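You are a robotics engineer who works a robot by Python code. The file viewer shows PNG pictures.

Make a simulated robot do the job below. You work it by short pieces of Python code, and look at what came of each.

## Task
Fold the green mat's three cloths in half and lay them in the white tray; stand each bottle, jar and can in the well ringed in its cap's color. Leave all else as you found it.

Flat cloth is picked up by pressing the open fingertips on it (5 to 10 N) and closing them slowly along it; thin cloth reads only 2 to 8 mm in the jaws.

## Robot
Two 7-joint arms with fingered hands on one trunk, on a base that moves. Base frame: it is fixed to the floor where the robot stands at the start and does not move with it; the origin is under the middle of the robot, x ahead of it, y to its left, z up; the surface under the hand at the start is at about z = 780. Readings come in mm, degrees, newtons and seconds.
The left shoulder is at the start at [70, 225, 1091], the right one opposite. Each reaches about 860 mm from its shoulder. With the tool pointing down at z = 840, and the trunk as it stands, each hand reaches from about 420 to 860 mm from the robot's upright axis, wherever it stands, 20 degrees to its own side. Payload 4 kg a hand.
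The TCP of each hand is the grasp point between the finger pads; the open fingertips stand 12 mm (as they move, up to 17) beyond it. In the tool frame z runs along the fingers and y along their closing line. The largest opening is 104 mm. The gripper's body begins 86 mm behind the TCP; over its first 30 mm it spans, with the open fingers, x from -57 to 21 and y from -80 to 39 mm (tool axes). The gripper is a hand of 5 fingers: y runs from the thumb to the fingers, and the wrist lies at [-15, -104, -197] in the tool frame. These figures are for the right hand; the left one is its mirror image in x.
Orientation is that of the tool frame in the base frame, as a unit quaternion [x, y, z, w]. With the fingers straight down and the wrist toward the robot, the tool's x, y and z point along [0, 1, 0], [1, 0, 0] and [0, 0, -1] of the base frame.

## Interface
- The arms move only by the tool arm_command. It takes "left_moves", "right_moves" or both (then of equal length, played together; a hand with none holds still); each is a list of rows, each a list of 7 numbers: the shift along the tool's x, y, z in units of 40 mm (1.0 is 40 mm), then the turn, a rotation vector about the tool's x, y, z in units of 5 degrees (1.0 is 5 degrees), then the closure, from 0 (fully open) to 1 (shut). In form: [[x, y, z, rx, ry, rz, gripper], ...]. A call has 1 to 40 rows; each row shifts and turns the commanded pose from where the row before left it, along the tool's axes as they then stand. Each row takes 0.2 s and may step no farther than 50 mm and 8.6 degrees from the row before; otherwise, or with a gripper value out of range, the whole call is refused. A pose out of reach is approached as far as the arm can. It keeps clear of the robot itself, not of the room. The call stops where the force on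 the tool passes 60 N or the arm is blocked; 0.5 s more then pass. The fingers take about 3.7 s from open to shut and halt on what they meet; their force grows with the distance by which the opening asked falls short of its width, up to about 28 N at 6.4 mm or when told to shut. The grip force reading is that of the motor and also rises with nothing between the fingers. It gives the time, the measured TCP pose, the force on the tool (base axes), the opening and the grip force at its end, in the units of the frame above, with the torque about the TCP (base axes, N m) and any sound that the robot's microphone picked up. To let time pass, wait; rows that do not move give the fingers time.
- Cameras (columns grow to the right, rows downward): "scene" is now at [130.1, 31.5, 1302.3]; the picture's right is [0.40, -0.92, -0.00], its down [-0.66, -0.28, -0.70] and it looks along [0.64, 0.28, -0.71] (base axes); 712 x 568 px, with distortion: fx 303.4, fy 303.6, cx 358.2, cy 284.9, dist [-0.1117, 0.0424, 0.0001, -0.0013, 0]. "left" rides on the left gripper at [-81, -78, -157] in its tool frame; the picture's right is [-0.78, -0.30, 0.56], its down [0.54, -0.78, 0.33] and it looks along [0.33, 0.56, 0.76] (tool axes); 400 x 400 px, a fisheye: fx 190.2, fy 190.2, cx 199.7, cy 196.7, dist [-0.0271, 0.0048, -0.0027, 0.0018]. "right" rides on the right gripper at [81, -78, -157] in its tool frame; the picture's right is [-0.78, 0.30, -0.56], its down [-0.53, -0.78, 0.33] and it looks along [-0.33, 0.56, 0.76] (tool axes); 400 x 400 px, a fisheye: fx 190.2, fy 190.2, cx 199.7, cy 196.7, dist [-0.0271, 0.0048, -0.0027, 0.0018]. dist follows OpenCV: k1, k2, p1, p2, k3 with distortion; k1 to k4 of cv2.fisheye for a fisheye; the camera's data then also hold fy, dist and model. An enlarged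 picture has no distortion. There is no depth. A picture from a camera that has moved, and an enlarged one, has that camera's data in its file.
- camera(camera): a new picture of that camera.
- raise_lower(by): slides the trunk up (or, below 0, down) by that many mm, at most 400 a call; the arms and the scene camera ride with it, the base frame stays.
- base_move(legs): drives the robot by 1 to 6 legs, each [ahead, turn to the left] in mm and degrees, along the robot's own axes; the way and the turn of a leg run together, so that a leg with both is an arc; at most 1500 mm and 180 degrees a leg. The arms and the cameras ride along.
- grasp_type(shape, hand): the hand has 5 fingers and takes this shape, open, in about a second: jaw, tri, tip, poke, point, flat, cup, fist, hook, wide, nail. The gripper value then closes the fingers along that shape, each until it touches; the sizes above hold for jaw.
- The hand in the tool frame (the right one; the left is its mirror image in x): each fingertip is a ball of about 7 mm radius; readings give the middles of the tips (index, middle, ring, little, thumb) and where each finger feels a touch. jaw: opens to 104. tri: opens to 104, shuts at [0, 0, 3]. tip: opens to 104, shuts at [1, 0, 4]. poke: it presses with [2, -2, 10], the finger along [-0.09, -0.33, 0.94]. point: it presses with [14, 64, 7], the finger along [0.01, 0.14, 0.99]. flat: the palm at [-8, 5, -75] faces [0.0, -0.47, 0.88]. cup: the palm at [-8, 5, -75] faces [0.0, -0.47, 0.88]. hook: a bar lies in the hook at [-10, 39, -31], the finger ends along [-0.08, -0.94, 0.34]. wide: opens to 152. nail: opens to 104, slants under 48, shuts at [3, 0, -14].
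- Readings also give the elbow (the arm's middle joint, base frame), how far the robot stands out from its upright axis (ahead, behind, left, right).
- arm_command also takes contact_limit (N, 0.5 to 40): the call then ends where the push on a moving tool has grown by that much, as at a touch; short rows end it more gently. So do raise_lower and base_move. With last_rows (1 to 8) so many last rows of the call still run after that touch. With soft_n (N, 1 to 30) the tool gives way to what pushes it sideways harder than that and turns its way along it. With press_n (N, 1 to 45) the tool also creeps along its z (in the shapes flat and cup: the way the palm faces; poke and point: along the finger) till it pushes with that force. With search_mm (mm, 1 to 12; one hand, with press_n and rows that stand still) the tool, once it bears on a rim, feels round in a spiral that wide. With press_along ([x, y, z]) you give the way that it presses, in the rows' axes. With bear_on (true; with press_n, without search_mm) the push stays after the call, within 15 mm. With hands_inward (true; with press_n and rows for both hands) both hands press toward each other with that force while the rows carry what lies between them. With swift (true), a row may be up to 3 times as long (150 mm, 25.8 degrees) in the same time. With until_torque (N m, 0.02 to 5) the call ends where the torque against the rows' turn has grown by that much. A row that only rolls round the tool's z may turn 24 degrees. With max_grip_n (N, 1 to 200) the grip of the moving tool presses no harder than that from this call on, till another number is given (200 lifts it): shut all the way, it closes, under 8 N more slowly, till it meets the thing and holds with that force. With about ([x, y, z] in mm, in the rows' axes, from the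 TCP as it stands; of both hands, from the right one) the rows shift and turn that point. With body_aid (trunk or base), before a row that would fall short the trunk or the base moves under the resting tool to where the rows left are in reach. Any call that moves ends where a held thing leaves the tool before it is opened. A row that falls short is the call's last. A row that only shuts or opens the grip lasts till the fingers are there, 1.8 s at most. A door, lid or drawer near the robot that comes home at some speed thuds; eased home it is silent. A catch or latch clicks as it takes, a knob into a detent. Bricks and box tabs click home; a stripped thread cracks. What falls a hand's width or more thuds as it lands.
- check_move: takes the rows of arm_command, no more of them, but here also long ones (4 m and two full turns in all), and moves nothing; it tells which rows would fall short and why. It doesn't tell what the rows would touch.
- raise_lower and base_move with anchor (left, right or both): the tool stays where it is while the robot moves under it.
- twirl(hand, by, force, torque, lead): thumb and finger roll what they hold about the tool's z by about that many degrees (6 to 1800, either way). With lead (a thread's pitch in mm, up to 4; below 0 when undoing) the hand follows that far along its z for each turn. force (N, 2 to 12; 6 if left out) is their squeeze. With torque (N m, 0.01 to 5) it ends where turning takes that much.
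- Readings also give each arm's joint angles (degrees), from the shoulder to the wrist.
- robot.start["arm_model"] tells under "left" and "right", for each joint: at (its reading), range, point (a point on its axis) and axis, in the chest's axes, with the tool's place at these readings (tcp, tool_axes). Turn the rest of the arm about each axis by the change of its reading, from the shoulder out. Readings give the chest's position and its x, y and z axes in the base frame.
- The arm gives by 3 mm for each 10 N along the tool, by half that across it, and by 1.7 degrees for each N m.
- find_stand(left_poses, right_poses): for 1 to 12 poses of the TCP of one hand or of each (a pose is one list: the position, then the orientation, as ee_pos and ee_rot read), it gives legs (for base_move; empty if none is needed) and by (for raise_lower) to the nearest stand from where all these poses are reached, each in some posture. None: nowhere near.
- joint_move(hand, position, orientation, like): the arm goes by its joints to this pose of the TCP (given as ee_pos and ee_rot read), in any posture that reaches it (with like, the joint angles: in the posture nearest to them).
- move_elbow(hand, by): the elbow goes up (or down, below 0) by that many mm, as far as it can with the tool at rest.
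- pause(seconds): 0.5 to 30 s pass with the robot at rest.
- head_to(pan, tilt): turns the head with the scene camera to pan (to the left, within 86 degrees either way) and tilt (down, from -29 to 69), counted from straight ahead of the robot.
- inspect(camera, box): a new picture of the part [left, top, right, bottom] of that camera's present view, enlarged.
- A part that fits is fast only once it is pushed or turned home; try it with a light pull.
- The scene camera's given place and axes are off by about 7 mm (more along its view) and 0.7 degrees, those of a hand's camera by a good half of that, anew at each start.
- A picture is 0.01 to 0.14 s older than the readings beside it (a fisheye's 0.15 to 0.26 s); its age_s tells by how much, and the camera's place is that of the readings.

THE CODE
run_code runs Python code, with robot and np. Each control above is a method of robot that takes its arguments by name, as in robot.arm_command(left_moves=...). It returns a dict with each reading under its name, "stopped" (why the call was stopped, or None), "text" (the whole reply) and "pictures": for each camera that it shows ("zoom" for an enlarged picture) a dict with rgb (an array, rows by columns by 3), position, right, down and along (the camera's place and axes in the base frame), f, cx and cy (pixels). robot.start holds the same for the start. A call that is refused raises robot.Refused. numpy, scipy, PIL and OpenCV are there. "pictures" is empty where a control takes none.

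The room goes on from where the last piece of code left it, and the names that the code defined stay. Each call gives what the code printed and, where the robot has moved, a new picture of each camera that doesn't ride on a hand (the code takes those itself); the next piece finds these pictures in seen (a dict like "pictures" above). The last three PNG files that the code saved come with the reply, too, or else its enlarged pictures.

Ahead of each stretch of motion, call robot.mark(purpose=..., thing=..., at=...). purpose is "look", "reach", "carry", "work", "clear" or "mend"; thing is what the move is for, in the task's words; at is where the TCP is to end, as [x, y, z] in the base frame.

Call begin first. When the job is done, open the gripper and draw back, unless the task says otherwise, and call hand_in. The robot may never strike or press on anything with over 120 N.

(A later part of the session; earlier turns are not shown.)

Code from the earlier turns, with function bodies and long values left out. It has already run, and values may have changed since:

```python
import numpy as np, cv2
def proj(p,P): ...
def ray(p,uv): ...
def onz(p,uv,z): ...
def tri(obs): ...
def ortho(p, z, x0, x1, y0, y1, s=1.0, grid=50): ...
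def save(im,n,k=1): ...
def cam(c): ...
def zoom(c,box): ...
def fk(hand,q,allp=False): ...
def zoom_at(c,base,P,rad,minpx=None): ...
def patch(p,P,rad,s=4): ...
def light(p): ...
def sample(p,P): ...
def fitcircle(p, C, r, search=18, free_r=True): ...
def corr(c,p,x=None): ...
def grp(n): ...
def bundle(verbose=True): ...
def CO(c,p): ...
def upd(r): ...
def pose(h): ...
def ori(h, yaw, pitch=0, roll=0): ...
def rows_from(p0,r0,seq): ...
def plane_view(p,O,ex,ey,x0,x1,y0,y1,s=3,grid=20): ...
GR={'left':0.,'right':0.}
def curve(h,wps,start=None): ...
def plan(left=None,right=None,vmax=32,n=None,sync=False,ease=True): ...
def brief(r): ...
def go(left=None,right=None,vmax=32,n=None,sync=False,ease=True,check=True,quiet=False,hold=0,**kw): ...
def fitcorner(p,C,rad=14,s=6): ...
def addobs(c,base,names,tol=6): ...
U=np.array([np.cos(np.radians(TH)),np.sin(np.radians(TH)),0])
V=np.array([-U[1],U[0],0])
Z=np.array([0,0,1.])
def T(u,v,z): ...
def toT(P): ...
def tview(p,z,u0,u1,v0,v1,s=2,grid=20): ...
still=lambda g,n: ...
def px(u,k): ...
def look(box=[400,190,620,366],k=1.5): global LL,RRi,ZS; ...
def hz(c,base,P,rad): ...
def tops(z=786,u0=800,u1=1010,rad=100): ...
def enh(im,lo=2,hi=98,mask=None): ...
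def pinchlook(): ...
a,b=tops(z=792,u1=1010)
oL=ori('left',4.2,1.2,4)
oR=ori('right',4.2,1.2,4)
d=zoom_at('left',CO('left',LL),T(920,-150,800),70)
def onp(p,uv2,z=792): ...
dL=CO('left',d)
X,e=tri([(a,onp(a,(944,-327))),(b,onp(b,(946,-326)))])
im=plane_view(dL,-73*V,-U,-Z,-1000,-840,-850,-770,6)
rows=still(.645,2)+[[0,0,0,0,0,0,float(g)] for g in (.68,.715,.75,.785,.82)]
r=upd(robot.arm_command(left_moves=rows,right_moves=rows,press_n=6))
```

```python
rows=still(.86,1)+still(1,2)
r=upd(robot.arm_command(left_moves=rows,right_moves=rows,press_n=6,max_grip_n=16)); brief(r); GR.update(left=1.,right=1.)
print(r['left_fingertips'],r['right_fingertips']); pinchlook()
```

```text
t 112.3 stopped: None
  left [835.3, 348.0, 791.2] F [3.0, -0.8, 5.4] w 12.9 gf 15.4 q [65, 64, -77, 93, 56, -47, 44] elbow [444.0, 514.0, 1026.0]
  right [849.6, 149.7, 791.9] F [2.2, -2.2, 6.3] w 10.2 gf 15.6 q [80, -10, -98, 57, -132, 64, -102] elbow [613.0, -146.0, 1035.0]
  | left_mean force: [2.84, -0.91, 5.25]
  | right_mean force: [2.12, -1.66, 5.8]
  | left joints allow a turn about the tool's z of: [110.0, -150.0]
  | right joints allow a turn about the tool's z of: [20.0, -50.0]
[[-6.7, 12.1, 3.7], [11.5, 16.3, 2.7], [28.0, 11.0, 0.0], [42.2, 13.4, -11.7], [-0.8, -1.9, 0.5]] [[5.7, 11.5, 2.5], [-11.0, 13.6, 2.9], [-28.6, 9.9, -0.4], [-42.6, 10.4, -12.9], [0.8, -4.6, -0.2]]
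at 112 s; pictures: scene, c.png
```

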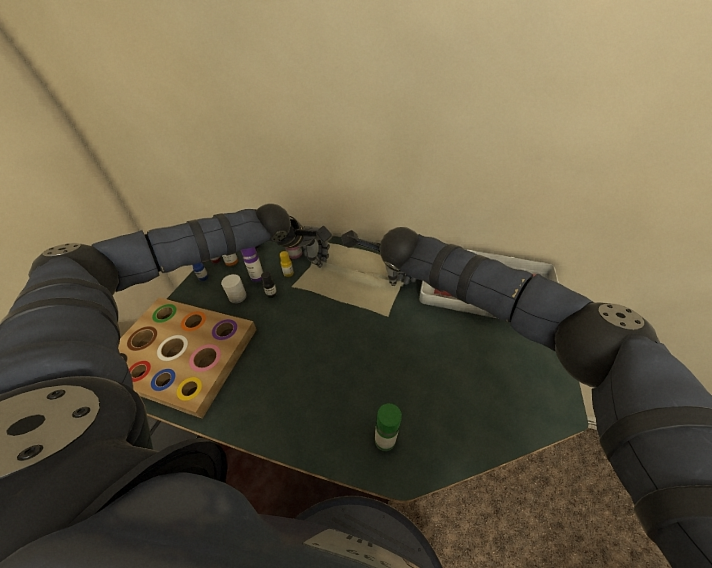

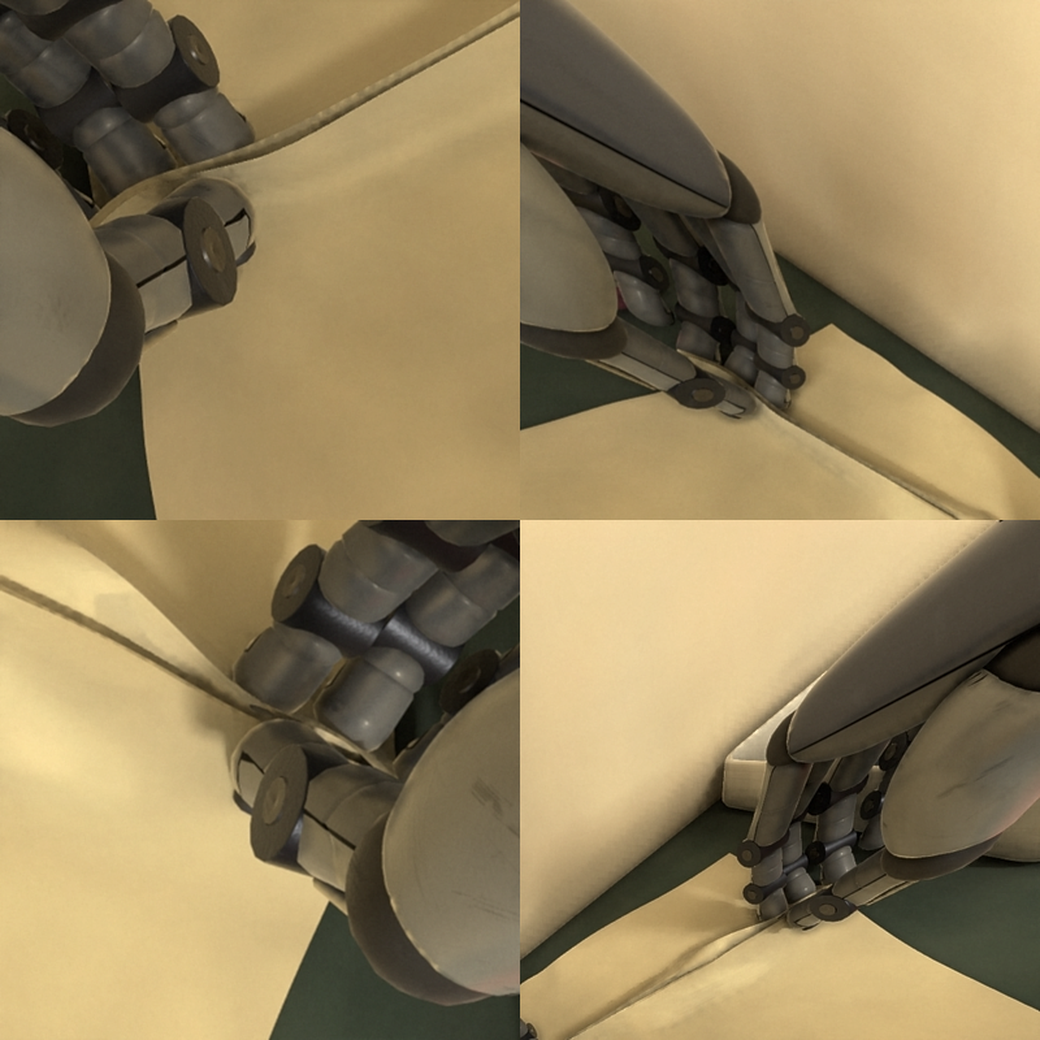

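```python
robot.mark(purpose='work',thing='beige cloth',at=T(861,22,940).tolist())
r=go(left=[(T(876,224,835),oL,1)],right=[(T(861,25,835),oR,1)],vmax=7,sync=True)
print(r['left_fingertips'],r['right_fingertips'])
look([270,190,440,330]); pinchlook()
```

```text
t 114.6 stopped: None
  left [833.9, 348.6, 830.3] F [-0.2, -1.6, -0.4] w 12.2 gf 16.2 q [69, 65, -75, 94, 61, -53, 41] elbow [444.0, 516.0, 1039.1]
  right [847.9, 148.5, 831.0] F [0.7, 0.8, -2.0] w 9.9 gf 16.1 q [82, -9, -92, 60, -132, 70, -106] elbow [616.0, -152.0, 1048.0]
  | left joints allow a turn about the tool's z of: [120.0, -150.0]
  | right joints allow a turn about the tool's z of: [20.0, -50.0]
[[-6.7, 12.1, 3.7], [9.9, 13.7, 2.8], [28.0, 11.0, 0.0], [41.7, 12.3, -10.8], [-0.8, -1.9, 0.5]] [[5.9, 10.2, 3.5], [-11.0, 13.6, 2.9], [-27.9, 8.1, -0.1], [-43.1, 10.1, -11.8], [0.4, -3.4, 0.1]]
at 115 s; pictures: scene, a.png, b.png, c.png
```

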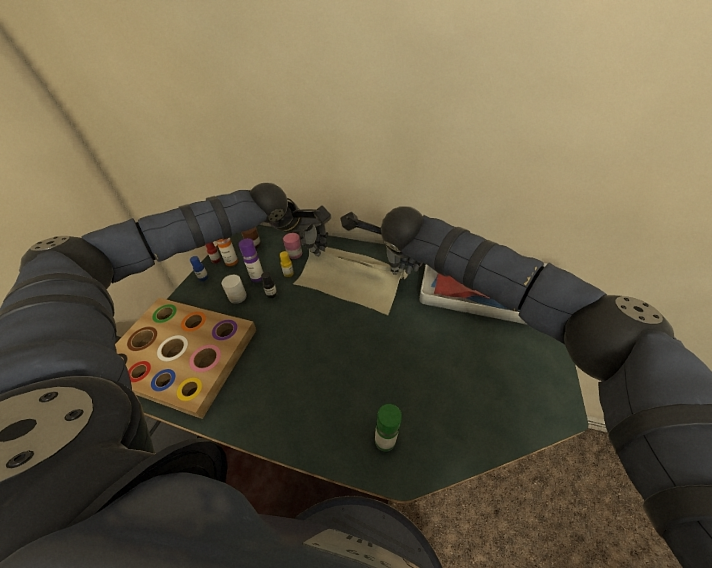

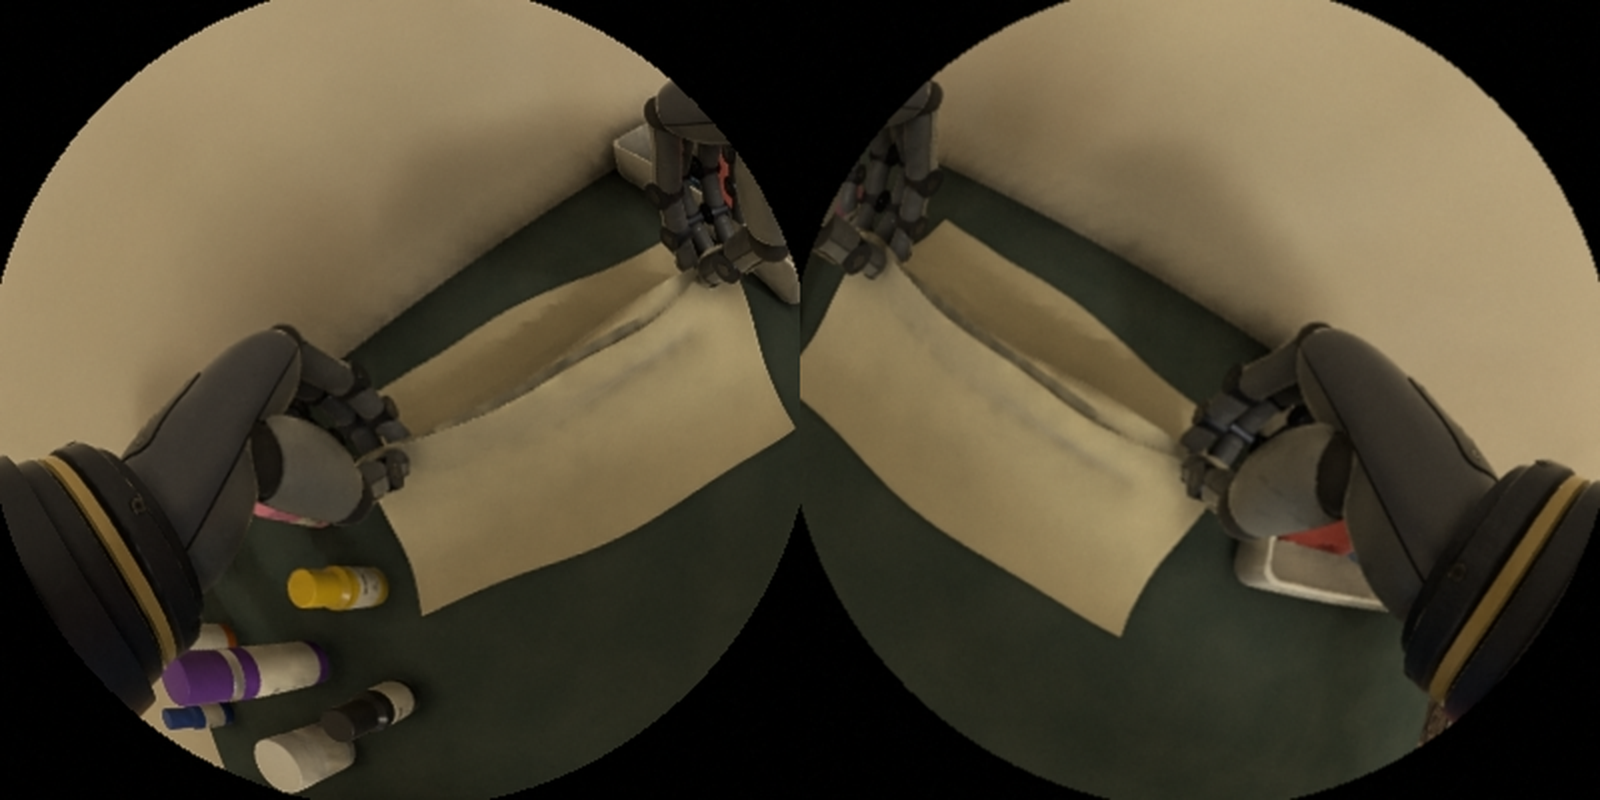

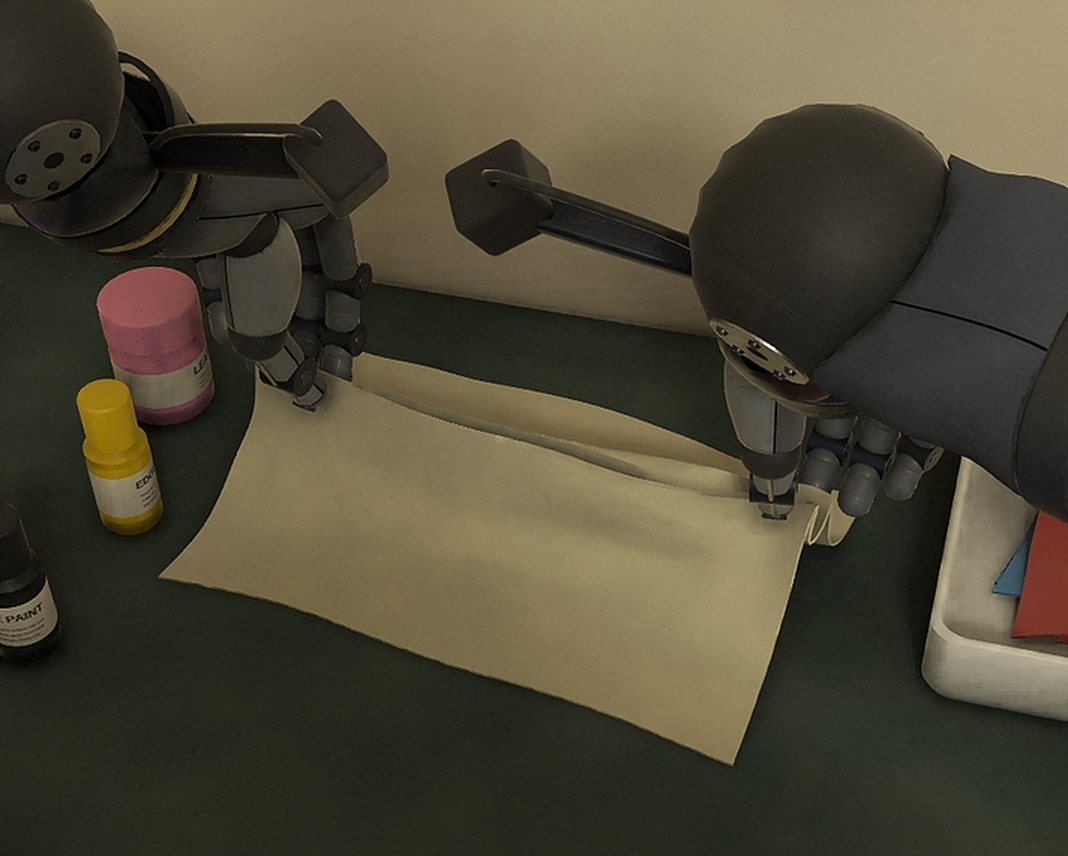

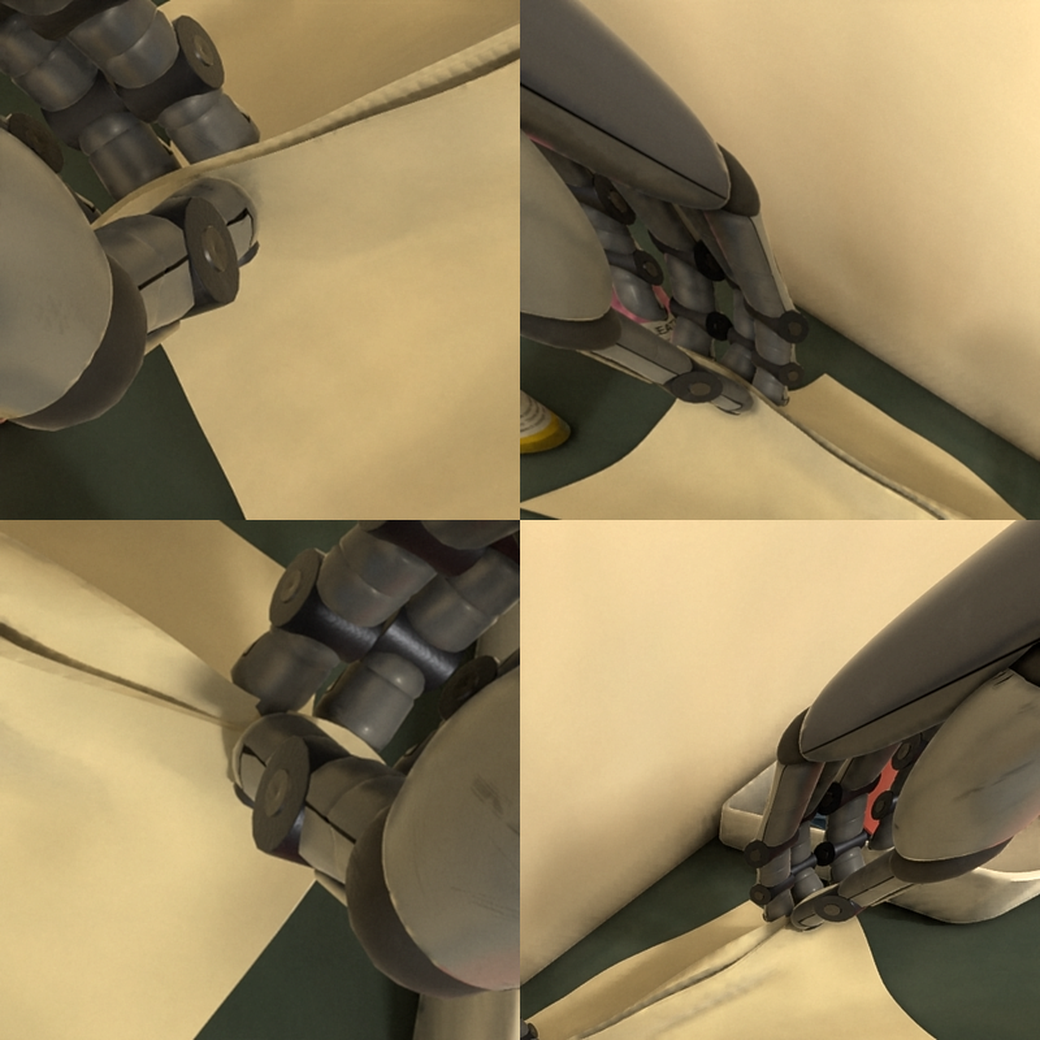

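```python
oL=ori('left',8.3,1.5,4); oR=ori('right',8.3,1.5,4)
robot.mark(purpose='carry',thing='beige cloth',at=T(872,-299,930).tolist())
r=go(left=[(T(874,215,915),ori('left',4.2,1.2,4),1),(T(872,130,950),oL,1),(T(872,-60,950),oL,1),(T(872,-99,935),oL,1)],right=[(T(861,16,915),ori('right',4.2,1.2,4),1),(T(868,-70,950),oR,1),(T(872,-260,950),oR,1),(T(872,-299,935),oR,1)],vmax=22,sync=True)
look(); a,b=tops(z=792,u1=1010)
```

```text
t 120.7 stopped: None
  left [876.0, 27.9, 935.0] F [0.2, 0.4, -1.1] w 12.2 gf 16.1 q [85, 20, -77, 85, 49, -84, 72] elbow [610.0, 324.0, 1068.0]
  right [906.1, -169.6, 934.0] F [-0.9, -1.8, -1.0] w 9.9 gf 15.9 q [88, 36, -80, 82, -115, 66, -138] elbow [575.0, -402.0, 1086.0]
  | left joints allow a turn about the tool's z of: [120.0, -80.0]
  | right joints allow a turn about the tool's z of: [110.0, -20.0]
at 121 s; pictures: scene, a.png, b.png, c.png
```

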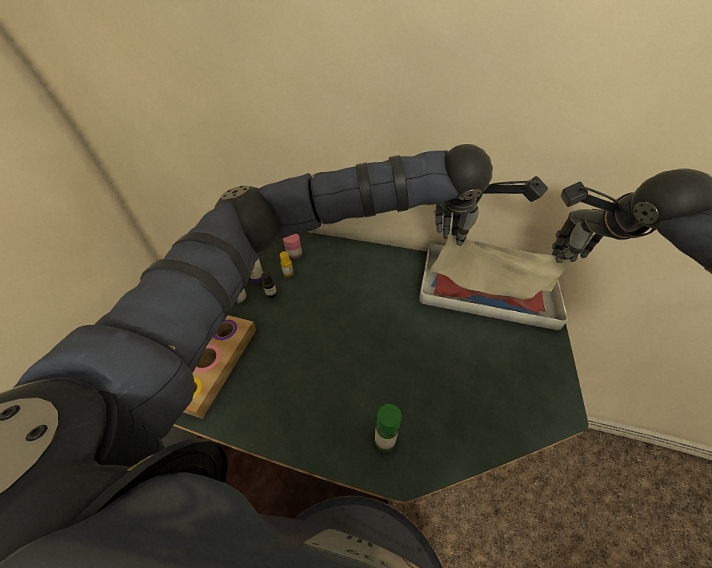

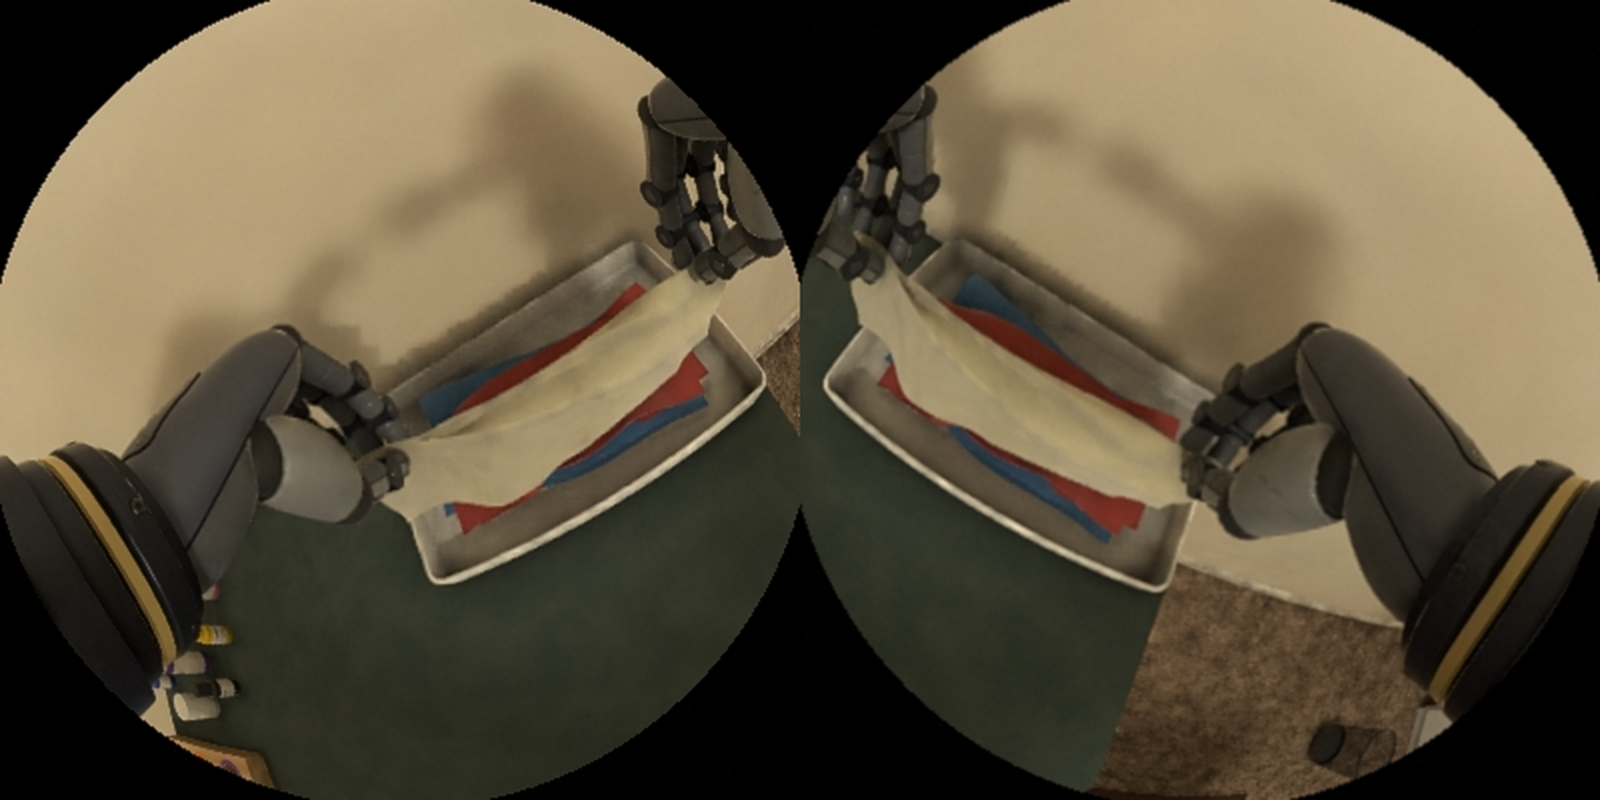

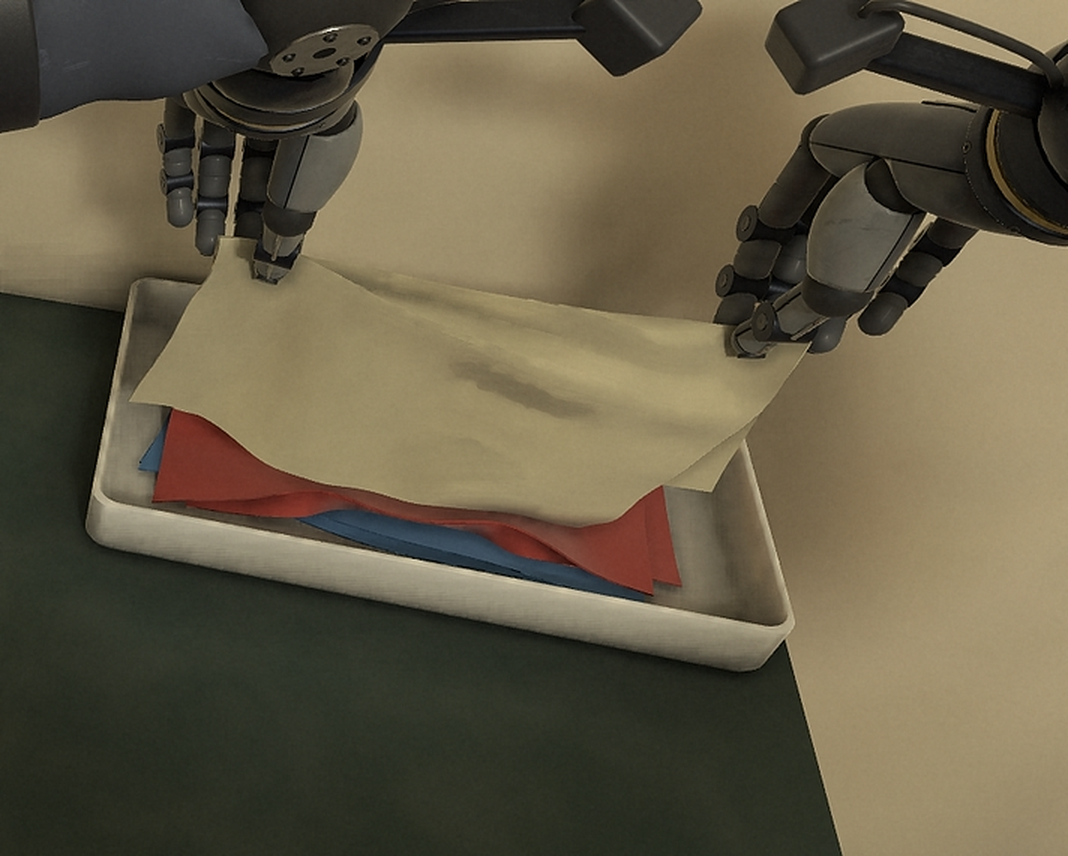

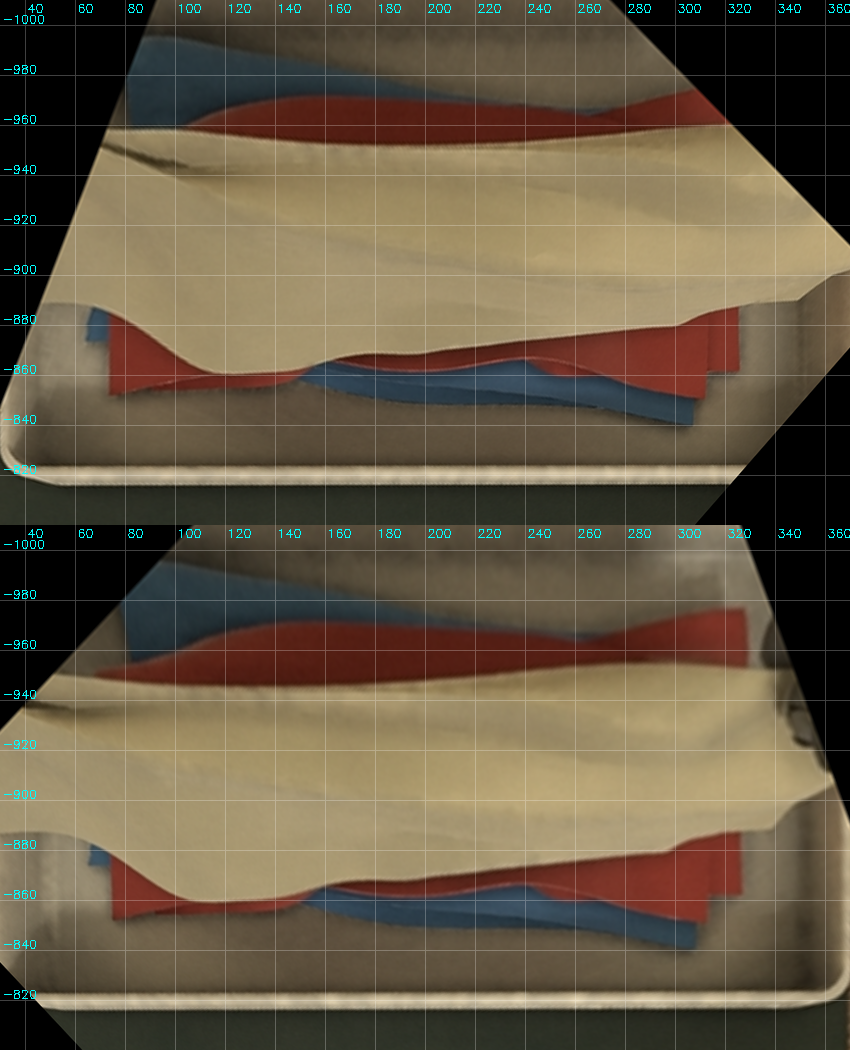

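```python
LL=cam('left');RRi=cam('right')
Z1=zoom('scene',[415,230,495,300]); Z2=zoom('scene',[500,240,580,315])
save(np.hstack([Z1['rgb'],Z2['rgb']]),'a.png',1.1)
c=zoom('right',[120,195,220,295]); d=zoom('left',[280,110,380,210]); e=zoom('left',[180,195,280,295]); f=zoom('right',[10,105,110,205])
save(np.vstack([np.hstack([c['rgb'],d['rgb']]),np.hstack([e['rgb'],f['rgb']])]),'b.png',1.5)
```

```text
at 121 s; pictures: a.png, b.png
```

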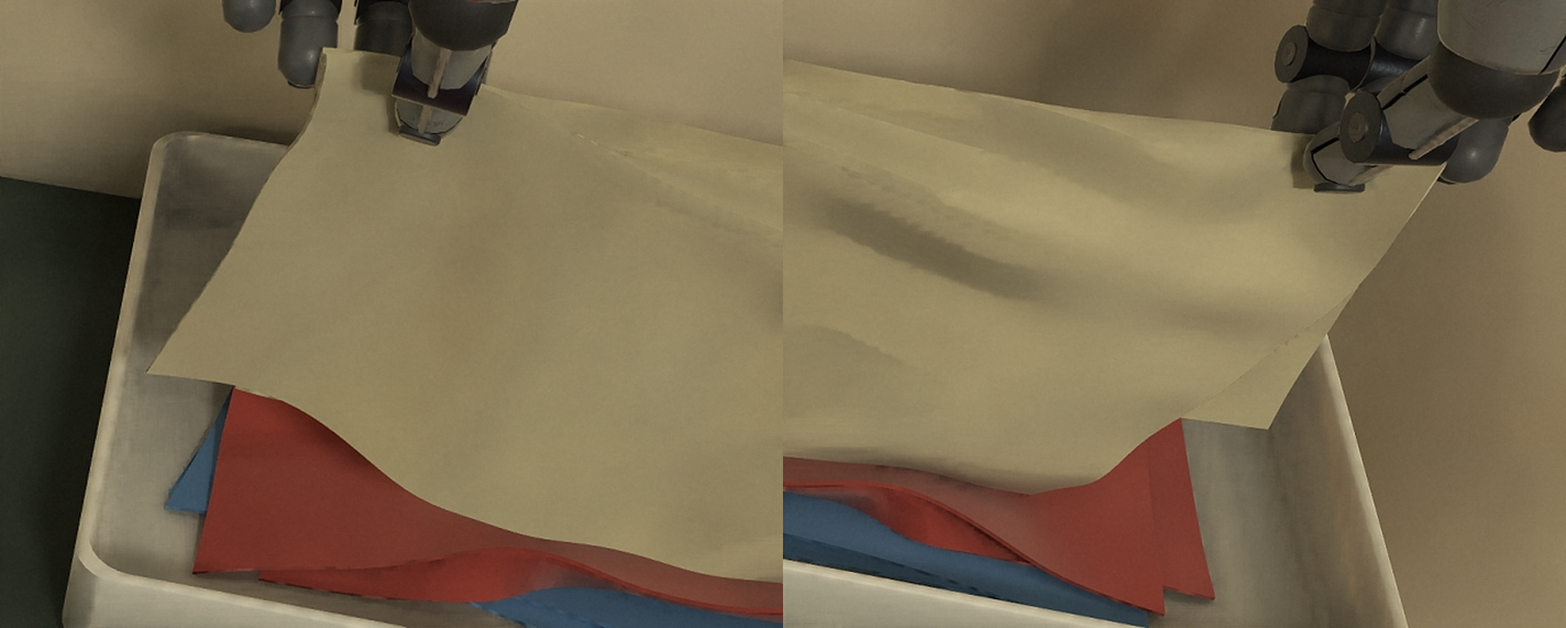

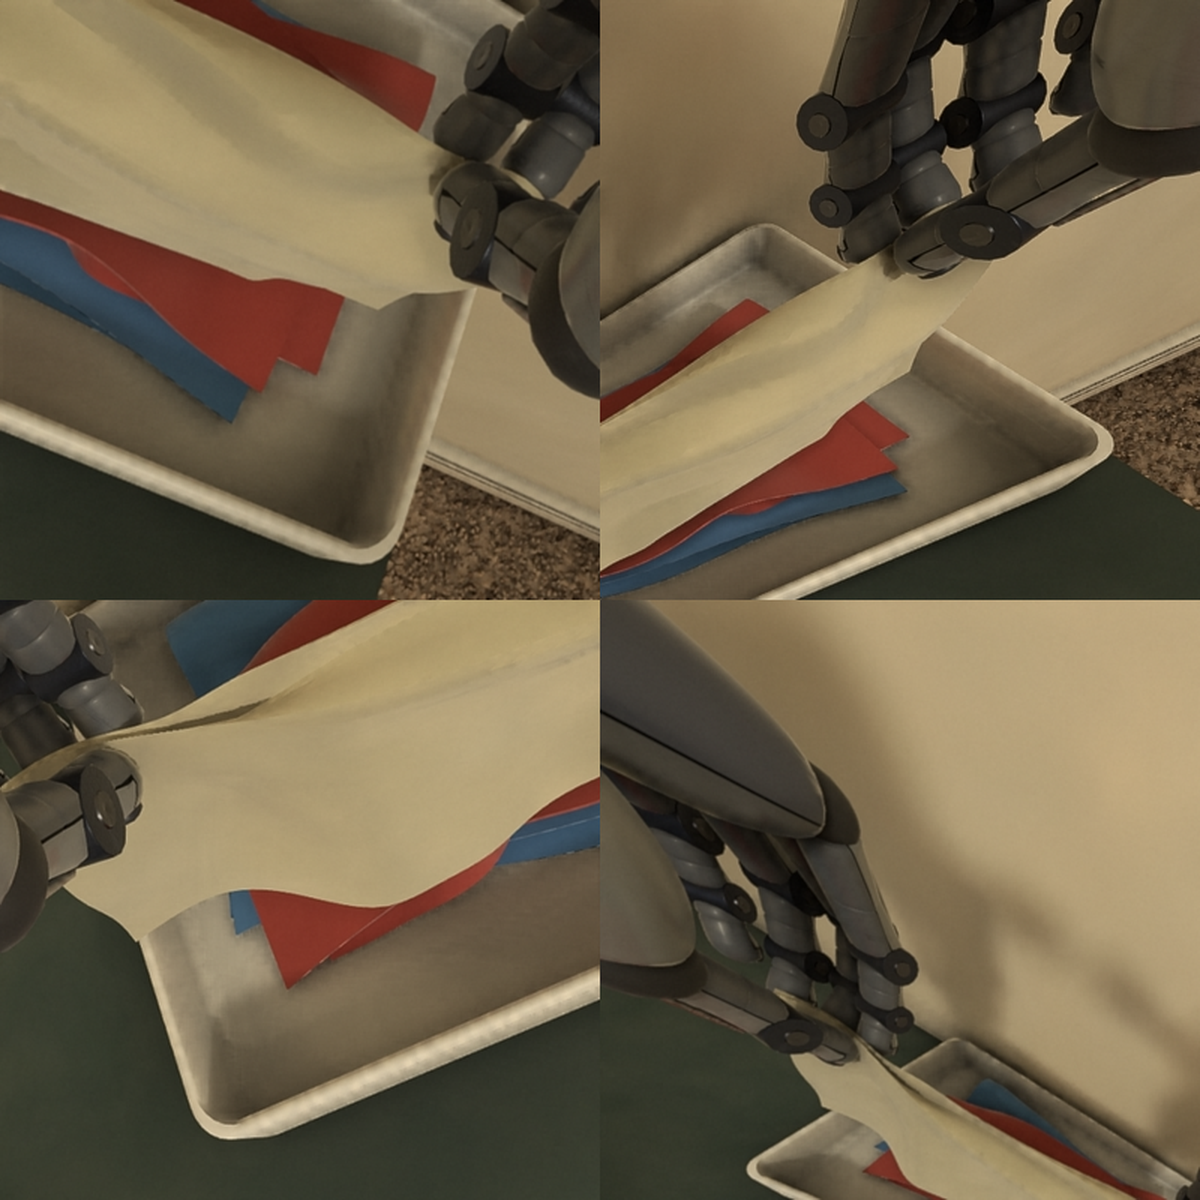

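```python
oL=ori('left',8.3,9,4); oR=ori('right',8.3,9,4)
robot.mark(purpose='carry',thing='beige cloth',at=T(950,-299,975).tolist())
r=go(left=[(T(885,-99,968),ori('left',8.3,3,4),1),(T(950,-100,975),oL,1)],right=[(T(885,-299,970),ori('right',8.3,3,4),1),(T(950,-299,978),oR,1)],vmax=14,sync=True,hold=2)
look([400,170,620,346])
c=zoom('right',[120,185,230,295]); d=zoom('left',[270,110,380,220]); e=zoom('left',[170,185,280,295]); f=zoom('right',[10,105,120,215])
save(np.vstack([np.hstack([c['rgb'],d['rgb']]),np.hstack([e['rgb'],f['rgb']])]),'c.png',1.5)
```

```text
t 124.1 stopped: None
  left [954.8, 38.0, 975.2] F [-1.6, 1.0, 0.6] w 12.2 gf 16.5 q [88, 16, -76, 69, 46, -75, 63] elbow [618.0, 296.0, 1088.0]
  right [983.3, -158.4, 978.0] F [-0.4, -1.1, -0.9] w 9.9 gf 16.0 q [91, 27, -79, 65, -116, 59, -146] elbow [600.0, -355.0, 1100.0]
  | left_mean force: [-1.56, 0.8, 0.11]
  | right_mean force: [-0.87, -0.66, -1.01]
  | left joints allow a turn about the tool's z of: [90.0, -60.0]
  | right joints allow a turn about the tool's z of: [80.0, -10.0]
at 124 s; pictures: scene, a.png, b.png, c.png
```

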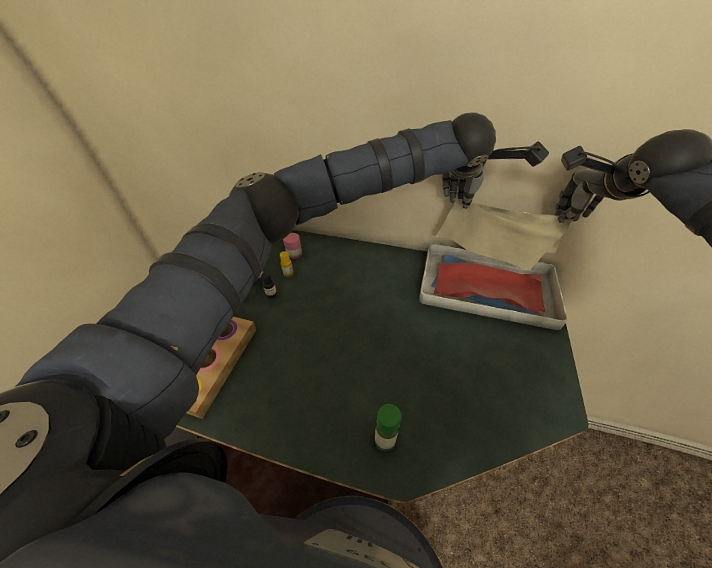

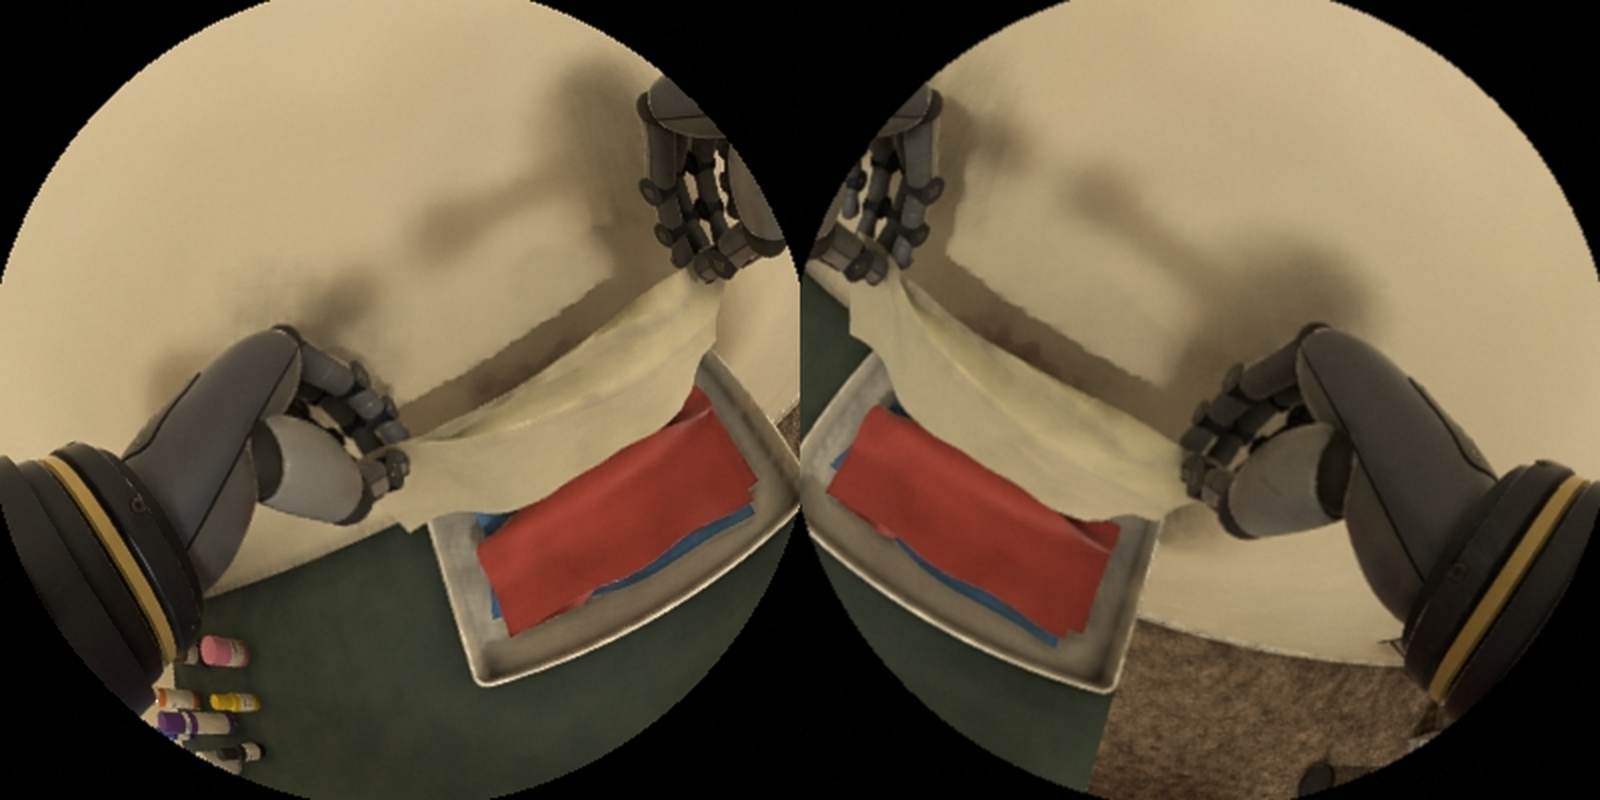

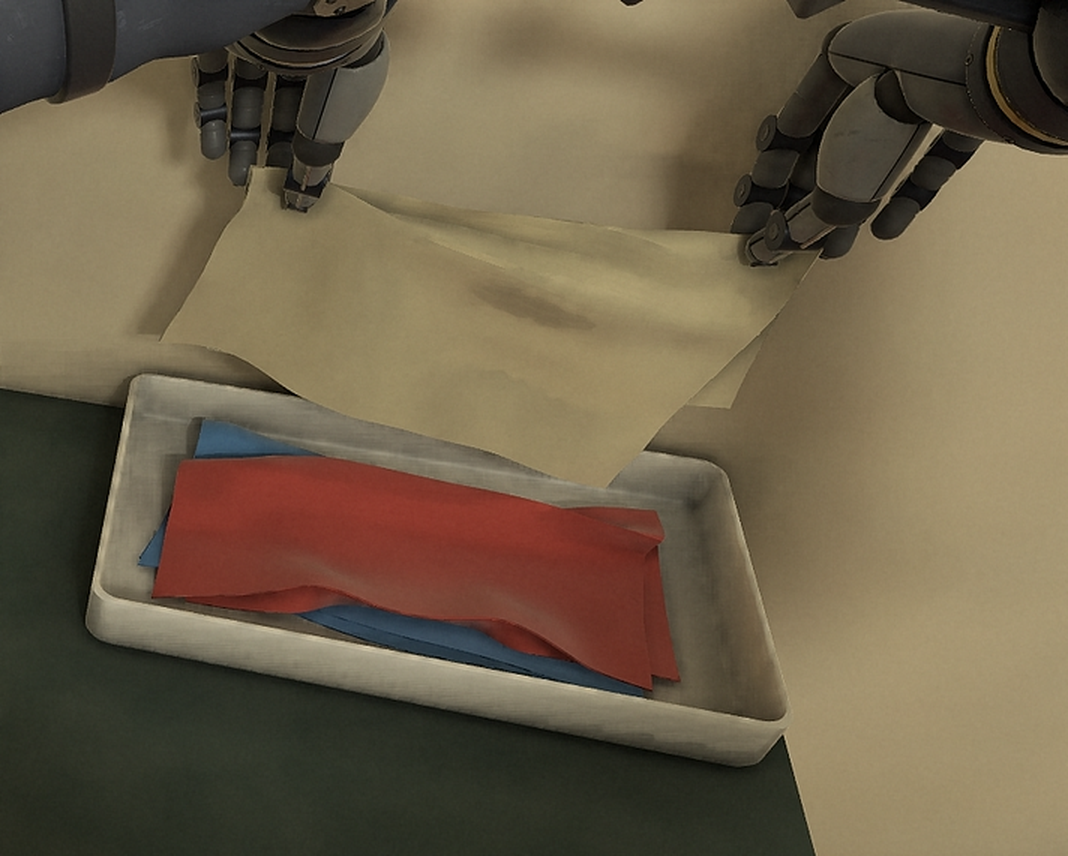

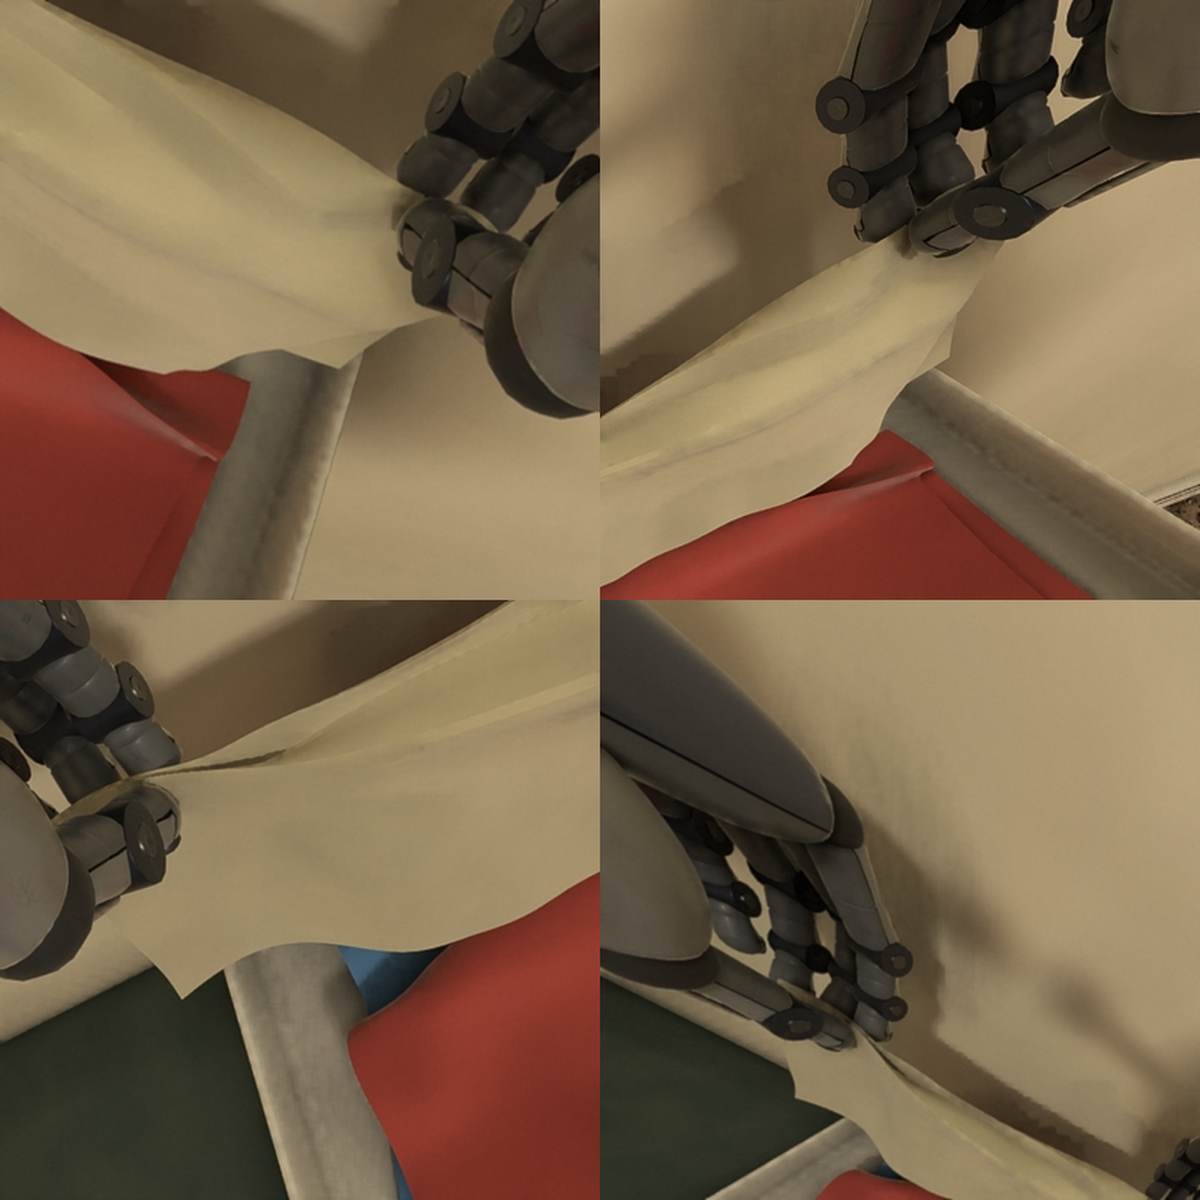

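```python
s=CO('scene',ZS)
cc,dd,ee,ff=CO('right',c),CO('left',d),CO('left',e),CO('right',f)
for n,ob in dict(farR=[(s,px((730,408),1.5)),(cc,px((340,368),1.5)),(dd,px((349,357),1.5))],nearL=[(s,px((160,340),1.5)),(ee,px((182,400),1.5)),(ff,px((196,498),1.5))]).items():
    X,e_=tri(ob); print(n,toT(X).round(1),e_)
for u in(940,950,960,970,980):
    rd=ray(s,px((608,487),1.5)); t=(u-s['position']@U)/(rd@U); print(toT(s['position']+t*rd).round(1))
Z2=zoom('scene',[490,225,570,300]); save(np.clip(Z2['rgb']*1.3,0,255).astype(np.uint8),'a.png',1.5)
save(plane_view(s,958*U,-V,-Z,30,370,-1000,-790,3),'b.png')
```

```text
farR [ 952.6 -322.3  888.4] [0.3, 0.5, 0.4]
nearL [951.2 -51.1 877.7] [0.9, 0.4, 0.8]
[ 940.  -284.5  838.5]
[ 950.  -288.6  830.6]
[ 960.  -292.7  822.6]
[ 970.  -296.8  814.6]
[ 980.  -300.9  806.7]
at 124 s; pictures: a.png, b.png
```

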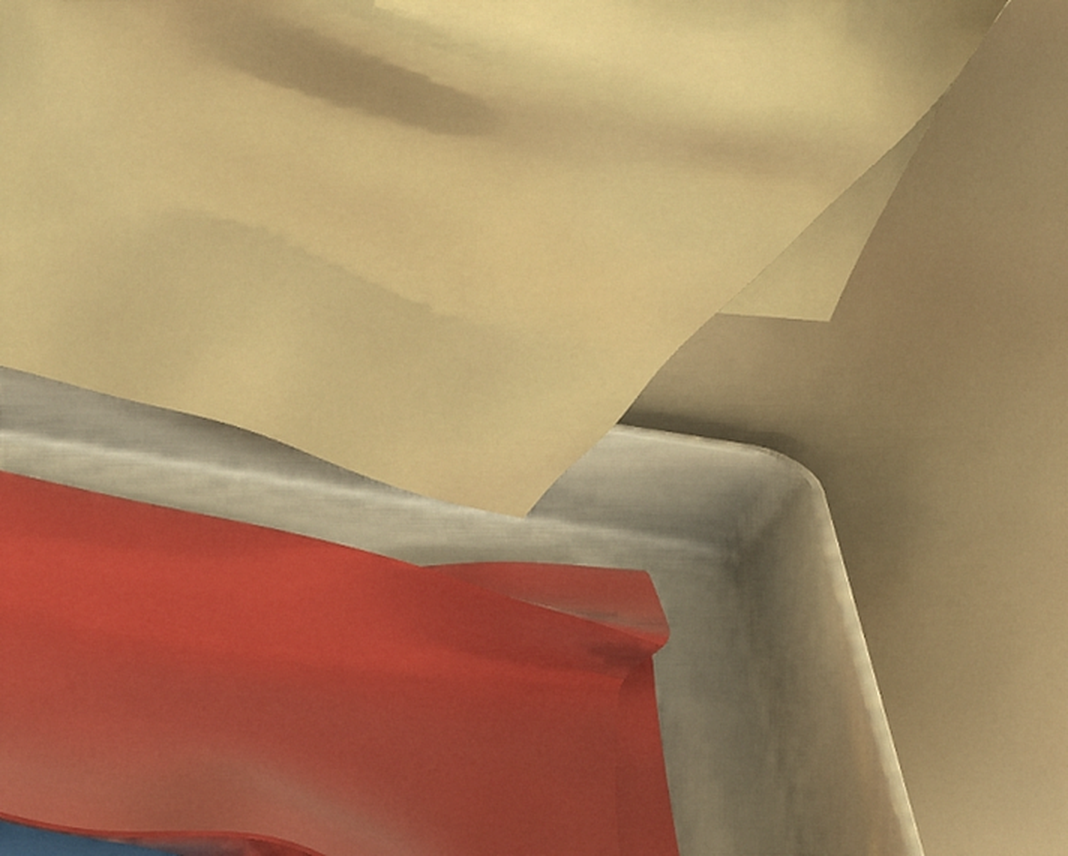

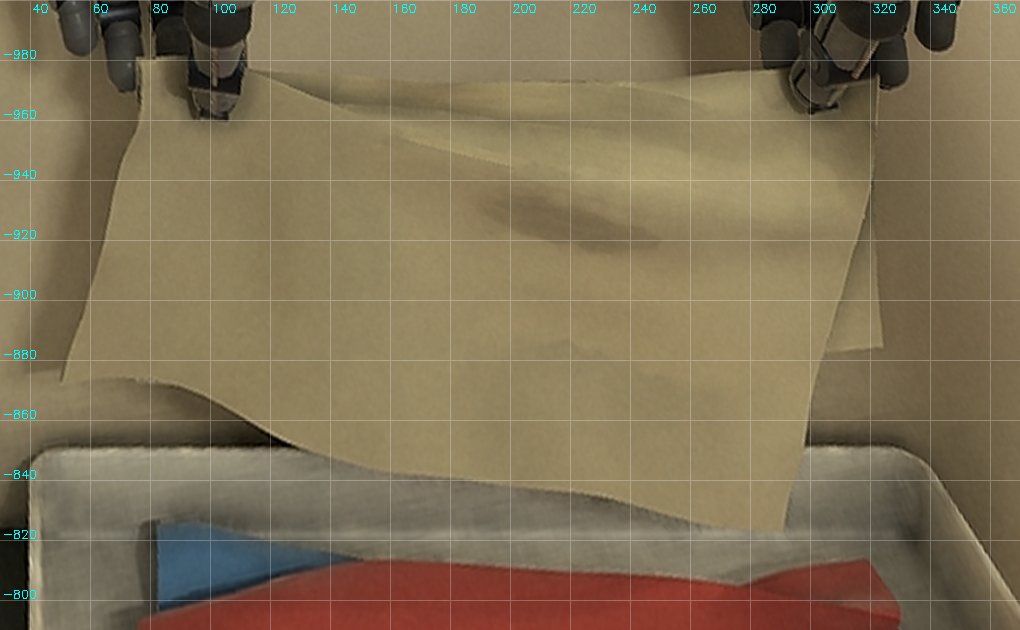

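```python
robot.mark(purpose='work',thing='beige cloth',at=T(935,-295,945).tolist())
r=go(left=[(T(948,-102,930),oL,1),(T(946,-103,908),oL,1),(T(932,-103,897),oL,1)],right=[(T(952,-296,975),oR,1),(T(951,-295,956),oR,1),(T(936,-295,944),oR,1)],vmax=10,sync=True)
look([400,180,620,356]); a,b=tops(z=803,u0=820,u1=1020)
```

```text
t 127.1 stopped: None
  left [937.3, 33.1, 896.8] F [0.6, -0.6, -0.5] w 12.2 gf 15.8 q [82, 18, -80, 75, 40, -72, 71] elbow [613.0, 307.0, 1049.0]
  right [968.9, -156.7, 944.2] F [0.6, -0.6, -0.6] w 9.9 gf 15.9 q [88, 30, -80, 71, -119, 58, -141] elbow [593.0, -370.0, 1084.0]
  | left joints allow a turn about the tool's z of: [100.0, -70.0]
  | right joints allow a turn about the tool's z of: [90.0, -10.0]
at 127 s; pictures: scene, a.png, b.png, c.png
```

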